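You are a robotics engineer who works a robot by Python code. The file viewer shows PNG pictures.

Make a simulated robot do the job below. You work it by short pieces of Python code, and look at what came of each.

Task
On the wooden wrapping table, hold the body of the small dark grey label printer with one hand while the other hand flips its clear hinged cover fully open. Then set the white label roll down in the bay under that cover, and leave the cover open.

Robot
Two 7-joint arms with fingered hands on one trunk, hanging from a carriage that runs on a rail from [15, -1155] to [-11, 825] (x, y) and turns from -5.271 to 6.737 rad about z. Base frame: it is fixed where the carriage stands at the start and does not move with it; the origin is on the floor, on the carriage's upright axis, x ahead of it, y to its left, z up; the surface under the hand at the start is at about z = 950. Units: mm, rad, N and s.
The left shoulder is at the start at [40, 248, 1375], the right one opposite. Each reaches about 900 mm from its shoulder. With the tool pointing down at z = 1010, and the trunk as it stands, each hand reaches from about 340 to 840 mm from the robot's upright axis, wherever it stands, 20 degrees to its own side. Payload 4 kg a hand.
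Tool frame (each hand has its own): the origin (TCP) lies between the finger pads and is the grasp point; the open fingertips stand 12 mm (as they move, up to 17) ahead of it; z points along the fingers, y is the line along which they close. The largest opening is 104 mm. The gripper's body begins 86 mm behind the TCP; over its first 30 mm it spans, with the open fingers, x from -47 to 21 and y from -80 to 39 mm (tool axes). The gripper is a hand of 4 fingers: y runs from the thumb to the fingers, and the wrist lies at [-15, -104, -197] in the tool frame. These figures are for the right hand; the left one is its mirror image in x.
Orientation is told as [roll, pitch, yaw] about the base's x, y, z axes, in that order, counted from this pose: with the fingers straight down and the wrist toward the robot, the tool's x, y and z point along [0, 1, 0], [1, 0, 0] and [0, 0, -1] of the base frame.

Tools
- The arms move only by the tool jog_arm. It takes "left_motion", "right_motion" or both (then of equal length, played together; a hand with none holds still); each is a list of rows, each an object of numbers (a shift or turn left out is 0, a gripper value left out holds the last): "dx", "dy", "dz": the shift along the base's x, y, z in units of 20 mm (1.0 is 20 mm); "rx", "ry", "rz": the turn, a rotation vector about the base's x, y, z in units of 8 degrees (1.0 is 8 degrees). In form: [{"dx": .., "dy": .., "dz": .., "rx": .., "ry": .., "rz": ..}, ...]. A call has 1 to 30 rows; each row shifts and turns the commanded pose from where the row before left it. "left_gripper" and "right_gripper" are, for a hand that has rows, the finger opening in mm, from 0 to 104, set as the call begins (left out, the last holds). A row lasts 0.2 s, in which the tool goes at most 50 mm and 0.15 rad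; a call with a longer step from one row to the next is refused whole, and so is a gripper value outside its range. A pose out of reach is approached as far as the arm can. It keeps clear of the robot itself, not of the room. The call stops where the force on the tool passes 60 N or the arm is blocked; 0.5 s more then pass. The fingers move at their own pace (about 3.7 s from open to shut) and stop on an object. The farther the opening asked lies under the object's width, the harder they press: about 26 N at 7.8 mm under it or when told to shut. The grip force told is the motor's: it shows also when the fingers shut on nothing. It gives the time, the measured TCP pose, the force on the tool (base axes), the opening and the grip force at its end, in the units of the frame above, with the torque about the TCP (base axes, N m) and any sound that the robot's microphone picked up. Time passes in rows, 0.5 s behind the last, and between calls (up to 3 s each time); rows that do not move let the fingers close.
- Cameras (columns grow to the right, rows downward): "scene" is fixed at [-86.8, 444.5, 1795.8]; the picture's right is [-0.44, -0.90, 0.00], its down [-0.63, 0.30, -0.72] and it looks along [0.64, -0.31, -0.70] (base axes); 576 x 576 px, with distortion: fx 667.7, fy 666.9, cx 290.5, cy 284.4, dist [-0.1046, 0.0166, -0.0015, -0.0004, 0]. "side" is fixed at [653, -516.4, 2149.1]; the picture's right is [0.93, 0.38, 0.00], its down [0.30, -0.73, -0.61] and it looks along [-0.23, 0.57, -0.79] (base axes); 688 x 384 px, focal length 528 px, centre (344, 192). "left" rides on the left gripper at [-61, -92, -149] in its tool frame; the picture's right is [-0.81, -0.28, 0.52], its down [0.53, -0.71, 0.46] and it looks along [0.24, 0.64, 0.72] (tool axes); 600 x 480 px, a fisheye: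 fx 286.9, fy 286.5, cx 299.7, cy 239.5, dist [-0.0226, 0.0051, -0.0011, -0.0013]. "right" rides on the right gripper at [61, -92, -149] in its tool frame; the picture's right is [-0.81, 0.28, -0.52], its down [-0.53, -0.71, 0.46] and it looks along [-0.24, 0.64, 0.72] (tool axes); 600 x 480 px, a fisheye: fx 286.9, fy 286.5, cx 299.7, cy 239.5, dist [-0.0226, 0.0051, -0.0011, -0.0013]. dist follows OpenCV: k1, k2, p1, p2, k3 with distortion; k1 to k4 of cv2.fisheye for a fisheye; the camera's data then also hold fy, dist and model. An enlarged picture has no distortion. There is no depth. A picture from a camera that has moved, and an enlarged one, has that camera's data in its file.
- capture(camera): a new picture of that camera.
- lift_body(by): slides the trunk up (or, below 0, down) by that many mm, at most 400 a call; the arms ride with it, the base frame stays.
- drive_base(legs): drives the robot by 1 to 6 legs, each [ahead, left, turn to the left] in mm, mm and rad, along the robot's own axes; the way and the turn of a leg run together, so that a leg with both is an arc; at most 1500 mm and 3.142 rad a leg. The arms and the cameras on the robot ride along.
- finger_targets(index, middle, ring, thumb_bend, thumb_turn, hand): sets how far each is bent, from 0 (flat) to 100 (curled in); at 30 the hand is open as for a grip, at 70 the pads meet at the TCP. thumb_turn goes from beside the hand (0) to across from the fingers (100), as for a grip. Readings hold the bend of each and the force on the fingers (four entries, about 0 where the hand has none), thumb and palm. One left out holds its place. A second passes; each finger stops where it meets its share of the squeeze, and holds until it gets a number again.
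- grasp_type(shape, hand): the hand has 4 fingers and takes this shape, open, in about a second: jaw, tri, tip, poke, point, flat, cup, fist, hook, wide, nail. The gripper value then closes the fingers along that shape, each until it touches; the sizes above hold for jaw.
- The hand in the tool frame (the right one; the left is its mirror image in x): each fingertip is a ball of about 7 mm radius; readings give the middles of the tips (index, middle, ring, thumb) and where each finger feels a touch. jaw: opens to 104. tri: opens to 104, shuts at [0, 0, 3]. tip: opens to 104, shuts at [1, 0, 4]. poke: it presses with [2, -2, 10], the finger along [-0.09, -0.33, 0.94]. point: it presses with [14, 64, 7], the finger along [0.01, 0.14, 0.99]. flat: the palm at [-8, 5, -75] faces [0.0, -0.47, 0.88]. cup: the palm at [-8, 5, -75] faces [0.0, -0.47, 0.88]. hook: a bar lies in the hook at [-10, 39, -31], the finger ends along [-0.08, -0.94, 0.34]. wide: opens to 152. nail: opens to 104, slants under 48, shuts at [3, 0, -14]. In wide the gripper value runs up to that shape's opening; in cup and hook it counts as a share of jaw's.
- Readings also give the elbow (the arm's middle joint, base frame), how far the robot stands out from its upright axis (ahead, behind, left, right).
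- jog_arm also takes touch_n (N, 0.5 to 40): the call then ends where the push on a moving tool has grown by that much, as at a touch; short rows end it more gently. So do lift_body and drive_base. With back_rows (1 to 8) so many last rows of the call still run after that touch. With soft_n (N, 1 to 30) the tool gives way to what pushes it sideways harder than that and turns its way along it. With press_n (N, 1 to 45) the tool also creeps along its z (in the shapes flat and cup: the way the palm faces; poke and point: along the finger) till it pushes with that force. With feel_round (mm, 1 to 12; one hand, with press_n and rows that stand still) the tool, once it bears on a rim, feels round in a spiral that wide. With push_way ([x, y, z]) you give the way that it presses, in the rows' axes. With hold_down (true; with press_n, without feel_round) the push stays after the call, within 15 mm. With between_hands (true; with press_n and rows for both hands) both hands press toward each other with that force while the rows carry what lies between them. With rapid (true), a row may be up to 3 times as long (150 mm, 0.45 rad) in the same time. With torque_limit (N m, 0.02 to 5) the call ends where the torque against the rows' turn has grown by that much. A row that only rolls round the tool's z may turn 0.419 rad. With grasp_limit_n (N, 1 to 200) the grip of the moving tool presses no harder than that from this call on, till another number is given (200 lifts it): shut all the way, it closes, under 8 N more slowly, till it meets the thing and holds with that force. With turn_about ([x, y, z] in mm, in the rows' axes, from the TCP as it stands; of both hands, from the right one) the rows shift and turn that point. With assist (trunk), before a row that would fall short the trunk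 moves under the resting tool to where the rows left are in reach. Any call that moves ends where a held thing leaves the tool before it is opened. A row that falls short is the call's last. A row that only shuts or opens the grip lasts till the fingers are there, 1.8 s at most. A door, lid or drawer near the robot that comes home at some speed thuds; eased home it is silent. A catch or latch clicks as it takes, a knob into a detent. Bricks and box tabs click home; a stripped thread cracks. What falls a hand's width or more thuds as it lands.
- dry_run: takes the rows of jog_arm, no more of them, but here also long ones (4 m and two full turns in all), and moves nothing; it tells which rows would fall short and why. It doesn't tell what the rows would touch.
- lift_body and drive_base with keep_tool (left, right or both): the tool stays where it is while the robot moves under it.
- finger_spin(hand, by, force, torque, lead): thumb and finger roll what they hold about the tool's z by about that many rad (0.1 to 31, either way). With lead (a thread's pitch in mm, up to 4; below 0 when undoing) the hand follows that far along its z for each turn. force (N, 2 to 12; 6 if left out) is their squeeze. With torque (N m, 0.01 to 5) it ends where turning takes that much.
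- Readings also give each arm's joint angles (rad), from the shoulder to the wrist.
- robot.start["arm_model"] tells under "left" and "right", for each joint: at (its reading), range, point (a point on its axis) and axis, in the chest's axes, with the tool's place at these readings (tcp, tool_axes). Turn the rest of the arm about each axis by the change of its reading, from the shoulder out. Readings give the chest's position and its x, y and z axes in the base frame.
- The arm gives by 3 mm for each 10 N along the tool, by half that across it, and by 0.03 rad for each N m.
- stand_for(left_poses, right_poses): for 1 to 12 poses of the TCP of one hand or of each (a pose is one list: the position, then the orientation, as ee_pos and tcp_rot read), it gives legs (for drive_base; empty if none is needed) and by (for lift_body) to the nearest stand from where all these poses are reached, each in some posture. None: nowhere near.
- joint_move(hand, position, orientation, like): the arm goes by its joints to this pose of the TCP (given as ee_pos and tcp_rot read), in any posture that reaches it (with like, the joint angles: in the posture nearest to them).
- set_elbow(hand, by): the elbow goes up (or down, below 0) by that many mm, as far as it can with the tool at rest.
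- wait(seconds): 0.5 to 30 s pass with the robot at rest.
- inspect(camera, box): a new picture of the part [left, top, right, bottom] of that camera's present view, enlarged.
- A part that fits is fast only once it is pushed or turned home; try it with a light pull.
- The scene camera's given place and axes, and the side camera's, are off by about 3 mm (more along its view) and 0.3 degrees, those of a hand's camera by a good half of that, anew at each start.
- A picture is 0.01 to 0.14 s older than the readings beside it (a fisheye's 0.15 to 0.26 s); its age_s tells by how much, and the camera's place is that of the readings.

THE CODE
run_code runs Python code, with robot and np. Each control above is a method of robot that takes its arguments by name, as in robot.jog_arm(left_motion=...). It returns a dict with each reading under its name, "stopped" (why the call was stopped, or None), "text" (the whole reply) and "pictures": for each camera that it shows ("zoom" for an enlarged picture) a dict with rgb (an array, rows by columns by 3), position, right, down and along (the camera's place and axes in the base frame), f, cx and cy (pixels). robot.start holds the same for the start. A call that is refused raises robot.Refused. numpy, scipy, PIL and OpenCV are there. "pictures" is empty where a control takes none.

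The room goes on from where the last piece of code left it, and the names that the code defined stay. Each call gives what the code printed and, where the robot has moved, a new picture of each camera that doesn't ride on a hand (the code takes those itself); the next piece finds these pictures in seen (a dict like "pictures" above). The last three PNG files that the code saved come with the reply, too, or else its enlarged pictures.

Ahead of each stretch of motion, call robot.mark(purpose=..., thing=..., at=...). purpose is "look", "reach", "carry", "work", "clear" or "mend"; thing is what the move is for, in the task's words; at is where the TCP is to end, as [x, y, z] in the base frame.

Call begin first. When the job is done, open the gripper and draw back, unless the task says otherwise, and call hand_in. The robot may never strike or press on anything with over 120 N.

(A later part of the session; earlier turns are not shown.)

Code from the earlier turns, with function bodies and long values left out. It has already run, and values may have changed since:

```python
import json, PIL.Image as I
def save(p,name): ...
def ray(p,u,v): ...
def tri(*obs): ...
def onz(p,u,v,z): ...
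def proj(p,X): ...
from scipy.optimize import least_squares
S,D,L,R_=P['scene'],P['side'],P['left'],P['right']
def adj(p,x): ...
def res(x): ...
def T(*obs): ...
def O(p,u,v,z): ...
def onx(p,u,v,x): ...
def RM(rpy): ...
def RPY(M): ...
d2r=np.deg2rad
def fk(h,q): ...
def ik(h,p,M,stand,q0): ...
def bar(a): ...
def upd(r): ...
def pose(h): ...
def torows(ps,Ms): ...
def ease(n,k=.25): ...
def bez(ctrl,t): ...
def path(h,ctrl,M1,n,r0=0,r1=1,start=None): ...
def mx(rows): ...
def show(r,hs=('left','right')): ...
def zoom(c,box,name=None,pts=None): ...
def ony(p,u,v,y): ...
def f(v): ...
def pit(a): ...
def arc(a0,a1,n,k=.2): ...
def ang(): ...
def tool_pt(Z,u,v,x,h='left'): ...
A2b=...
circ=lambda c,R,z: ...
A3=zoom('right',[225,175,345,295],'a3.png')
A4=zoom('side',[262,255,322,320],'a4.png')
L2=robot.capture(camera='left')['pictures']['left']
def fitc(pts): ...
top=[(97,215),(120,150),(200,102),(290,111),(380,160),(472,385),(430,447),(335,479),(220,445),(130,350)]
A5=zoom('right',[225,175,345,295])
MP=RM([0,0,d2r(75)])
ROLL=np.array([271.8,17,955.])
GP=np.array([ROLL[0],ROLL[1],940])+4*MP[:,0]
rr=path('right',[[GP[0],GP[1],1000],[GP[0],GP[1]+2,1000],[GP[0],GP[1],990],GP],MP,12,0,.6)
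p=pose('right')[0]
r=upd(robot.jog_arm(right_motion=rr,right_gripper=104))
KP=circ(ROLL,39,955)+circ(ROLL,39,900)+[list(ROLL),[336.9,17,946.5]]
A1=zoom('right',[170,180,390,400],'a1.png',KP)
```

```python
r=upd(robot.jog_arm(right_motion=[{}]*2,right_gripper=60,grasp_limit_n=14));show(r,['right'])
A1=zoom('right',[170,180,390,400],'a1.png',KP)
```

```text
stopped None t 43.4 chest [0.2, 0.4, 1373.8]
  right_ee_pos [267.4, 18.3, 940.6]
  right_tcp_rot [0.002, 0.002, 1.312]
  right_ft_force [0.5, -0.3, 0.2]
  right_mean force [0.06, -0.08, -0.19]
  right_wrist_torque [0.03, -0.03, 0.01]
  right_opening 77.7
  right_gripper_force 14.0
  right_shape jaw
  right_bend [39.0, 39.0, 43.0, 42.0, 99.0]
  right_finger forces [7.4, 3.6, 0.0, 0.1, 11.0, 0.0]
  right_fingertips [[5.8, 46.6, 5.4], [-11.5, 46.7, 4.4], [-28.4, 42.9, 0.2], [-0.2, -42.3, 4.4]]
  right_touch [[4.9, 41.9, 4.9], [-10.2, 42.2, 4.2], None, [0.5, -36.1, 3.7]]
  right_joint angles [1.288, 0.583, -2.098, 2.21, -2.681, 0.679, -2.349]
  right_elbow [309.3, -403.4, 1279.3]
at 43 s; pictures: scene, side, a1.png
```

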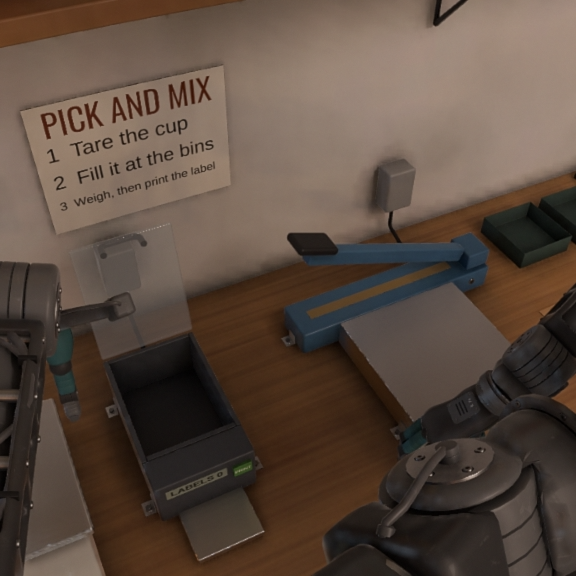

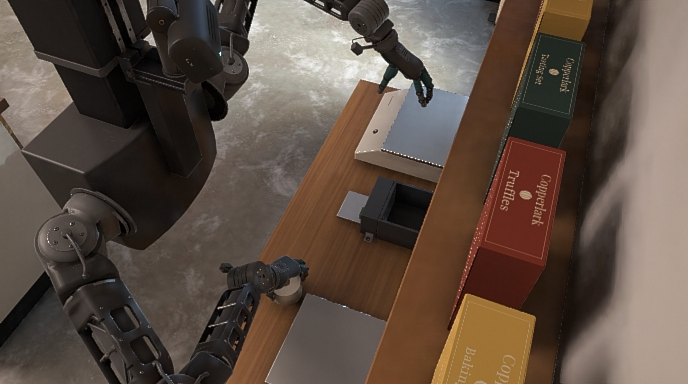

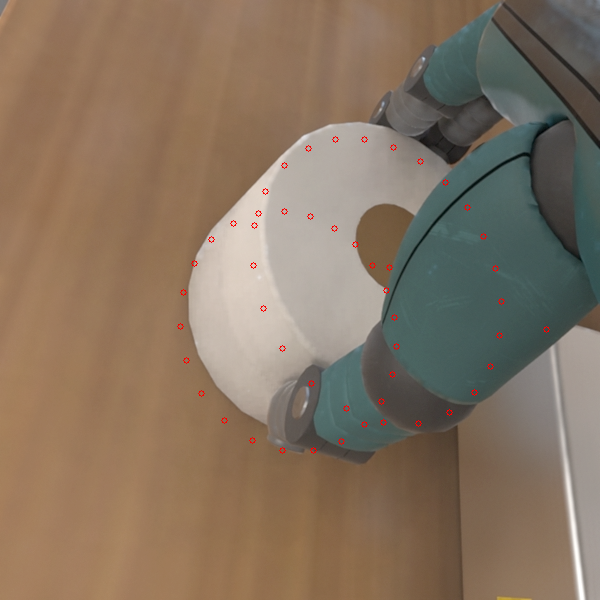

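```python
print('sealer pad',T((S,312,243),(L,487,110),(R_,259,258)))
MB=RM([0,0,d2r(28)])
rr=path('right',[[268,19,1050],[330,90,1070],[523,198,1062]],MB,18,.12,1)
print(mx(rr));t=robot.dry_run(right_motion=rr)['text'];print(t)
if t.startswith('every row'):
    robot.mark(purpose='carry',thing='white label roll',at=[523,198,1062])
    r=upd(robot.jog_arm(right_motion=rr));show(r,['right'])
    A1=zoom('right',[170,180,390,400],'a1.png')
```

```text
sealer pad (array([ 610.9,   65. , 1119.2]), [2.6, 2.1, 1.2])
(np.float64(28.0), np.float64(0.069))
every row is in reach
right fingertips at the last pose, as now bent (base frame): [[563.0, 225.0, 1056.0], [571.0, 210.0, 1058.0], [576.0, 193.0, 1062.0], [488.0, 179.0, 1057.0]]
stopped None t 47.6 chest [0.1, 0.3, 1373.8]
  right_ee_pos [522.8, 198.4, 1061.1]
  right_tcp_rot [-0.003, -0.003, 0.486]
  right_ft_force [-1.1, -0.4, -1.5]
  right_wrist_torque [0.05, 0.02, 0.04]
  right_opening 75.9
  right_gripper_force 14.3
  right_shape jaw
  right_bend [40.0, 40.0, 43.0, 42.0, 99.0]
  right_finger forces [7.3, 3.8, 0.0, 0.0, 11.3, 0.0]
  right_fingertips [[6.6, 45.9, 3.9], [-10.2, 45.9, 3.8], [-28.4, 42.9, 0.2], [-0.2, -41.3, 2.3]]
  right_touch [[4.7, 40.9, 4.0], [-10.2, 41.2, 4.3], None, [0.7, -36.9, 3.1]]
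  right_joint angles [1.365, -0.045, -1.658, 1.353, -2.332, 1.105, -2.037]
  right_elbow [357.4, -204.3, 1303.7]
at 48 s; pictures: scene, side, a1.png
```

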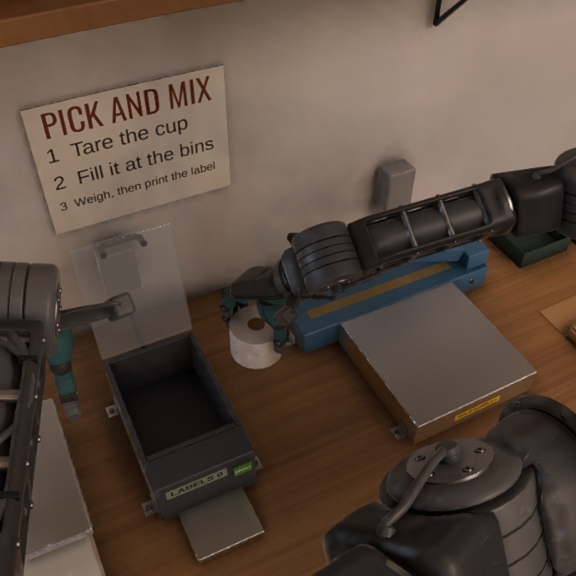

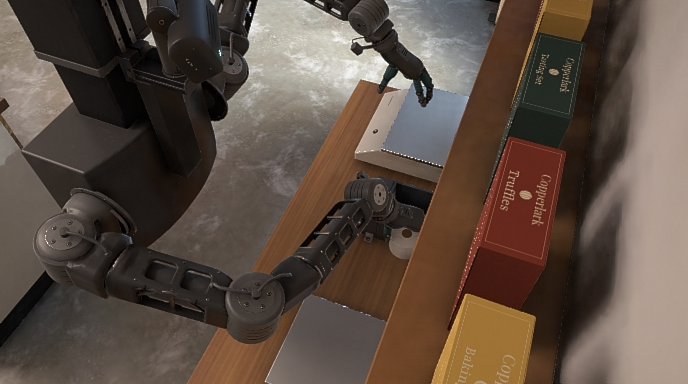

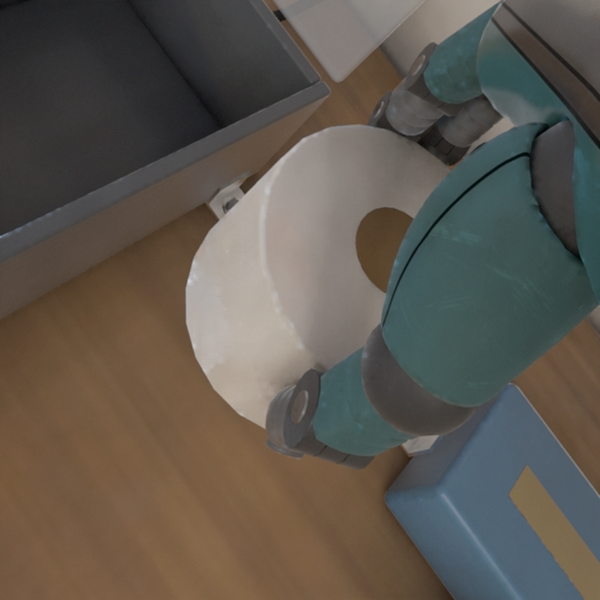

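```python
robot.mark(purpose='carry',thing='white label roll',at=[521,338,1061])
r=upd(robot.drive_base(legs=[[-1.8,140,0]]));show(r,['right']);print(r['robot x, y, heading'],r['left_ee_pos'])
BAY=[[440,404,990],[442,273,990],[623,275,990],[621,406,990],[440,403,911],[621,406,911],[623,275,911]]
A1=zoom('right',[90,130,400,440],'a1.png',BAY)
rr=path('right',[[526,339,1030],[526,339,958]],MB,8)
print(robot.dry_run(right_motion=rr+[{'dz':-.7}])['text'])
```

```text
stopped None t 49.2 chest [-2.0, 139.2, 1374.4]
  right_ee_pos [522.3, 337.2, 1061.7]
  right_tcp_rot [-0.003, -0.003, 0.486]
  right_ft_force [0.4, 0.5, -2.3]
  right_wrist_torque [0.01, 0.01, 0.0]
  right_opening 76.0
  right_gripper_force 14.4
  right_shape jaw
  right_bend [40.0, 40.0, 43.0, 43.0, 99.0]
  right_finger forces [7.8, 3.8, 0.0, 0.0, 11.3, 0.0]
  right_fingertips [[4.6, 46.3, 3.8], [-11.2, 47.0, 4.0], [-28.4, 42.9, 0.2], [1.1, -42.0, 2.2]]
  right_touch [[4.2, 42.3, 4.1], [-8.6, 41.8, 3.2], None, [0.9, -37.8, 3.1]]
  right_joint angles [1.365, -0.045, -1.658, 1.353, -2.33, 1.105, -2.037]
  right_elbow [357.3, -67.1, 1305.8]
[0.4, 140.1, -0.006] [408.2, 608.1, 1250.4]
every row is in reach
right fingertips at the last pose, as now bent (base frame): [[565.0, 365.0, 940.0], [573.0, 351.0, 940.0], [577.0, 334.0, 944.0], [489.0, 320.0, 941.0]]
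at 49 s; pictures: scene, side, a1.png
```

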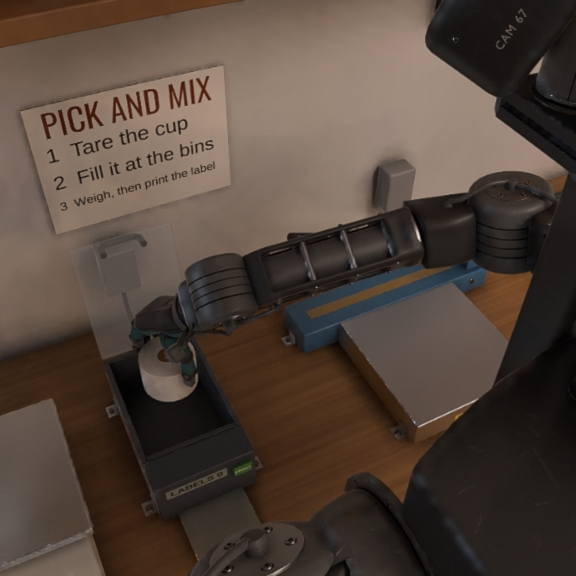

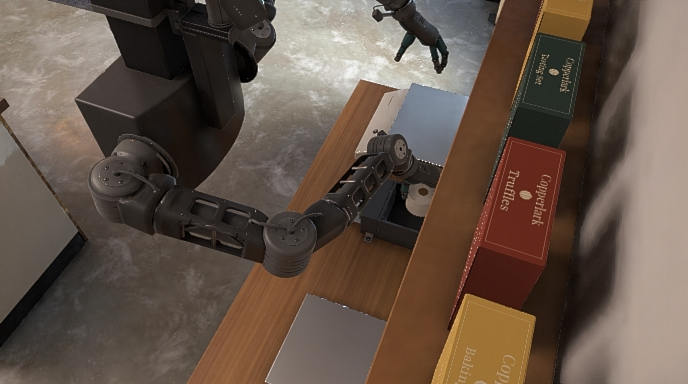

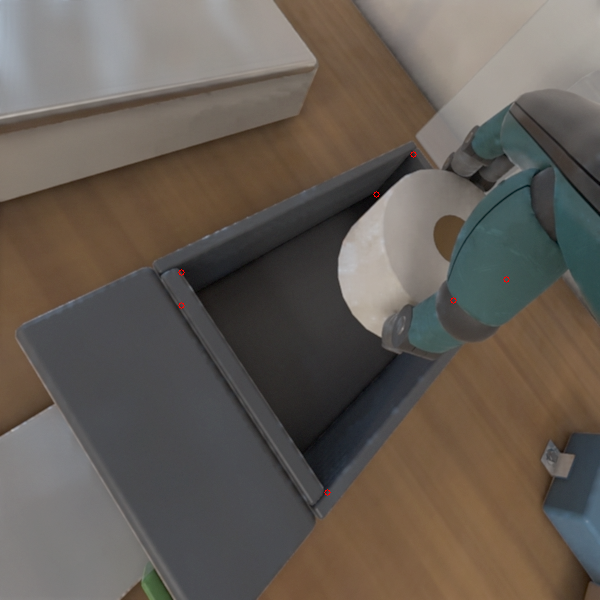

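```python
robot.mark(purpose='carry',thing='white label roll',at=[526,339,950])
rr=path('right',[[526,339,1030],[526,339,960]],MB,8)
r=upd(robot.jog_arm(right_motion=rr));print(r['stopped'],r['right_ee_pos'],r['right_ft_force'])
if r['stopped'] is None and r['right_ft_force'][2]<1:
    r=upd(robot.jog_arm(right_motion=[{'dz':-.12}]*8,touch_n=3));show(r,['right'])
A1=zoom('right',[90,130,400,440],'a1.png')
A2=zoom('scene',[80,290,280,490],'a2.png')
```

```text
None [526.2, 338.7, 958.8] [-0.6, 0.0, -1.7]
stopped stopped in row 8 (right hand): the force on the tool changed by as much as was asked; the commanded pose now lies on the row's line, as far along as the tool got t 53.3 chest [-2.6, 140.2, 1373.9]
  right_ee_pos [526.6, 340.2, 947.5]
  right_tcp_rot [-0.001, -0.003, 0.486]
  right_ft_force [0.0, 0.0, 0.1]
  right_wrist_torque [-0.03, 0.04, -0.03]
  right_opening 76.9
  right_gripper_force 14.4
  right_shape jaw
  right_bend [40.0, 40.0, 43.0, 42.0, 99.0]
  right_finger forces [7.9, 3.5, 0.0, 0.0, 11.3, 0.0]
  right_fingertips [[5.4, 44.5, 4.1], [-11.7, 46.2, 4.6], [-28.4, 42.9, 0.2], [0.8, -43.2, 3.9]]
  right_touch [[5.0, 41.2, 5.0], [-8.1, 41.2, 3.9], None, [0.8, -37.6, 3.5]]
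  right_joint angles [1.138, -0.108, -1.688, 1.136, -2.519, 0.953, -2.066]
  right_elbow [324.9, -45.3, 1236.0]
at 53 s; pictures: scene, side, a1.png, a2.png
```

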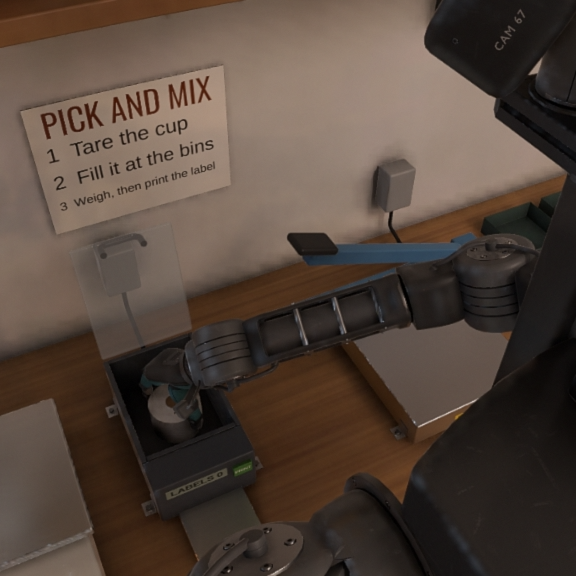

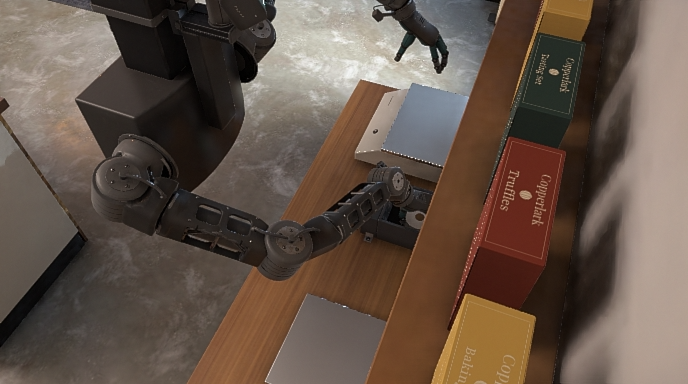

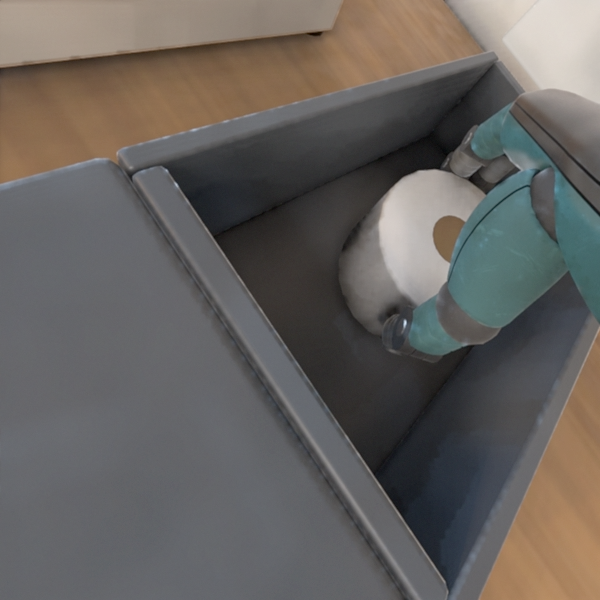

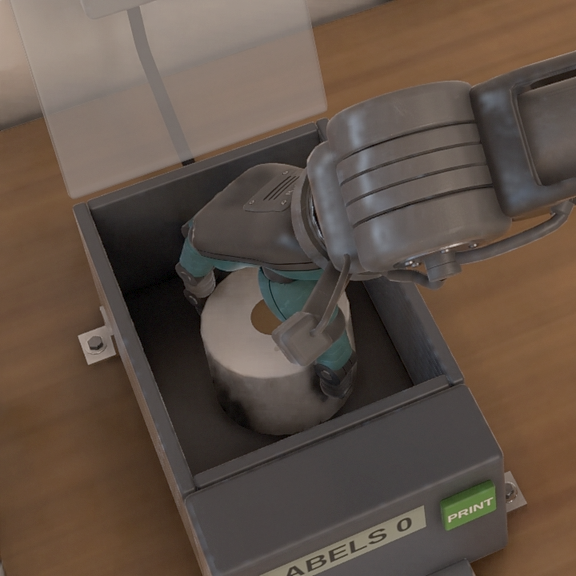

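```python
p,M=pose('right')
robot.mark(purpose='clear',thing='white label roll',at=[440,200,1180])
r=upd(robot.jog_arm(right_motion=[{}],right_gripper=98));print(r['stopped'],r['right_opening'],r['right_finger forces'])
if max(r['right_finger forces'])<.6:
    rr=path('right',[p+[0,0,110],p+[0,0,150],p+[0,0,200],[440,200,1180]],MB,16)
    r=upd(robot.jog_arm(right_motion=rr));show(r,['right'])
A2=zoom('scene',[50,200,330,570],'a2.png',[[665.8,268.9,1189.4]])
A1=zoom('right',[40,60,340,360],'a1.png')
A3=zoom('side',[320,160,450,270],'a3.png')
```

```text
None 96.4 [0.1, 0.0, 0.0, 0.0, 0.0, 0.1]
stopped None t 58.0 chest [-2.6, 140.2, 1374.2]
  right_ee_pos [440.2, 197.4, 1180.1]
  right_tcp_rot [0.004, 0.0, 0.486]
  right_ft_force [-0.3, 0.1, 0.8]
  right_wrist_torque [-0.01, -0.03, -0.04]
  right_opening 96.4
  right_gripper_force 0.0
  right_shape jaw
  right_bend [33.0, 32.0, 32.0, 32.0, 98.0]
  right_finger forces [0.0, 0.0, 0.1, 0.0, 0.0, 0.0]
  right_fingertips [[6.3, 54.9, 4.3], [-11.1, 56.0, 3.4], [-27.8, 55.8, 1.7], [-0.2, -56.3, 3.7]]
  right_joint angles [1.421, 0.422, -1.431, 2.065, -2.241, 1.424, -1.997]
  right_elbow [342.7, -213.3, 1330.5]
at 58 s; pictures: scene, side, a2.png, a1.png, a3.png
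```

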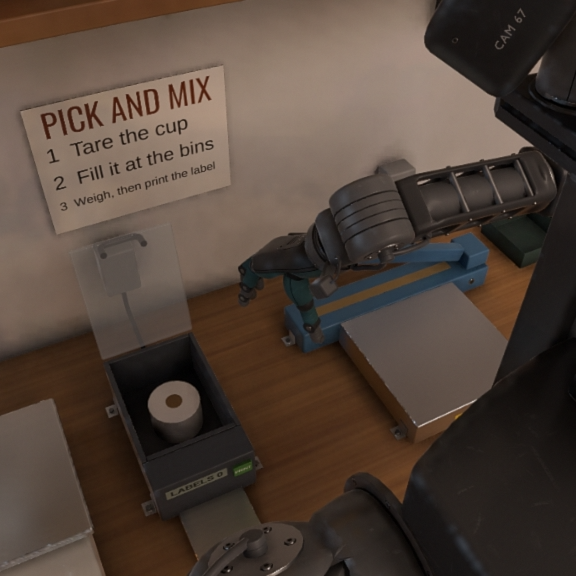

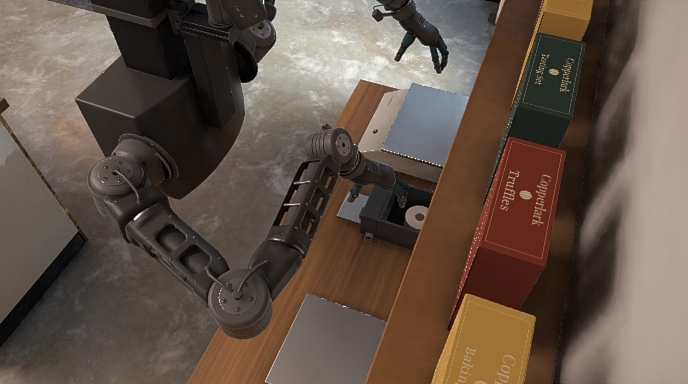

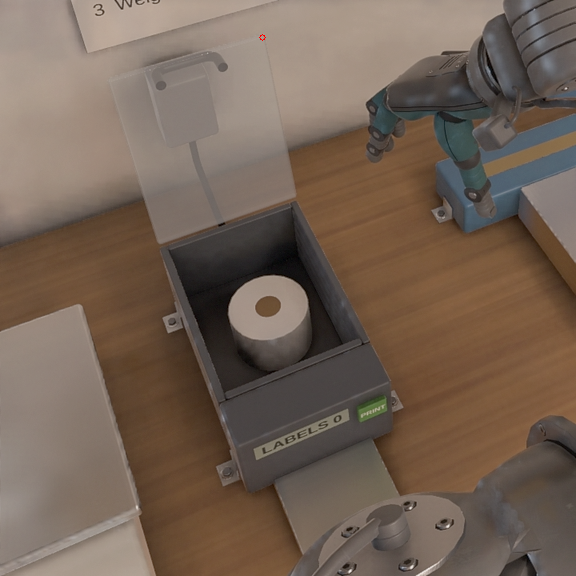

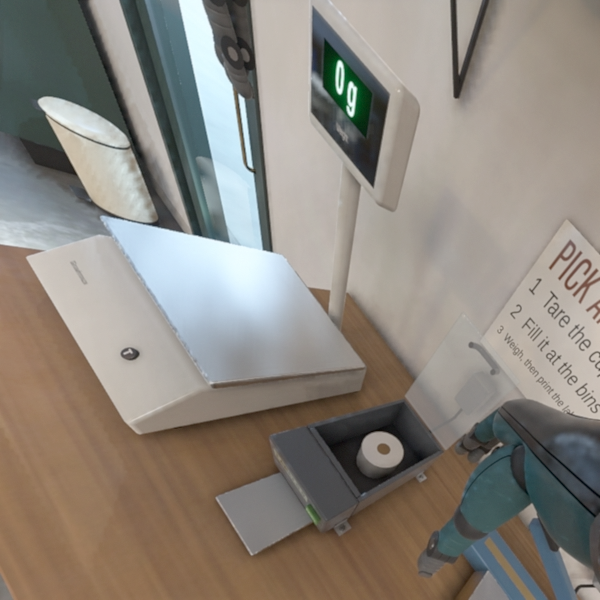

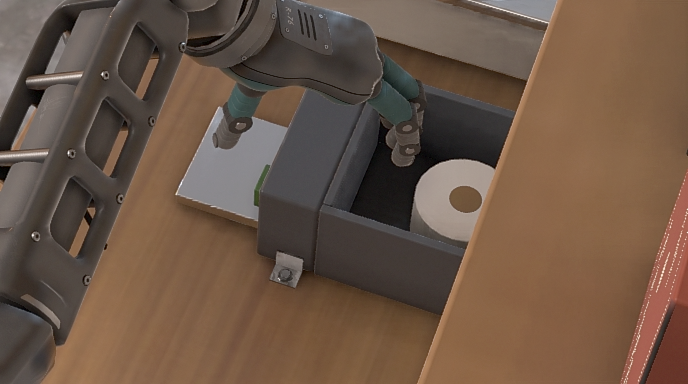

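```python
A2c=zoom('scene',[80,160,240,360],'a2.png',[[665.8,268.9,1189.4]])
a=np.asarray(A2b['rgb'])[150:300,190:360];b=np.asarray(A2c['rgb'])[150:300,190:360]
I.fromarray(np.hstack([a,b]).astype('uint8')).resize((1020,450),I.LANCZOS).save('cmp.png')
A6=zoom('right',[215,195,315,300],'a6.png',[[665.8,268.9,1189.4]])
```

```text
at 58 s; pictures: a2.png, cmp.png, a6.png
```

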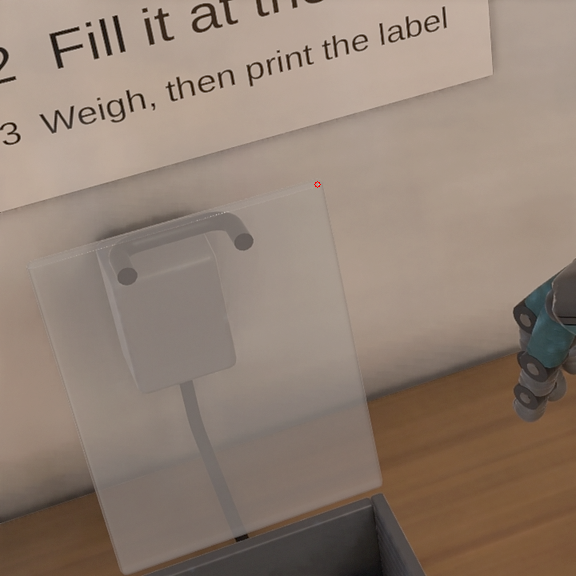

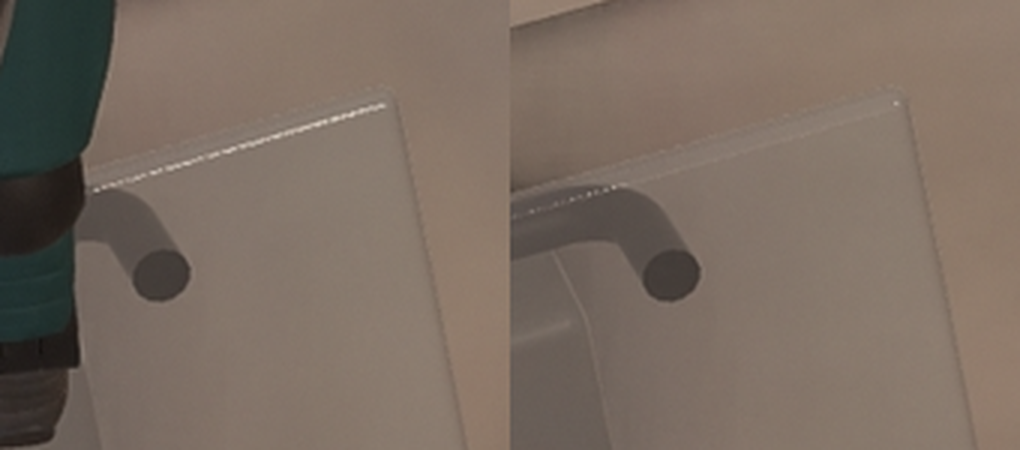

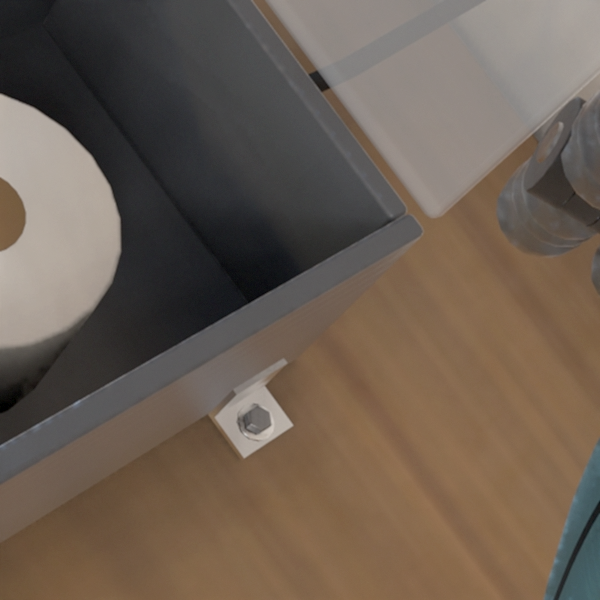

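Request:
hand_in()

```text
Handed in.
```

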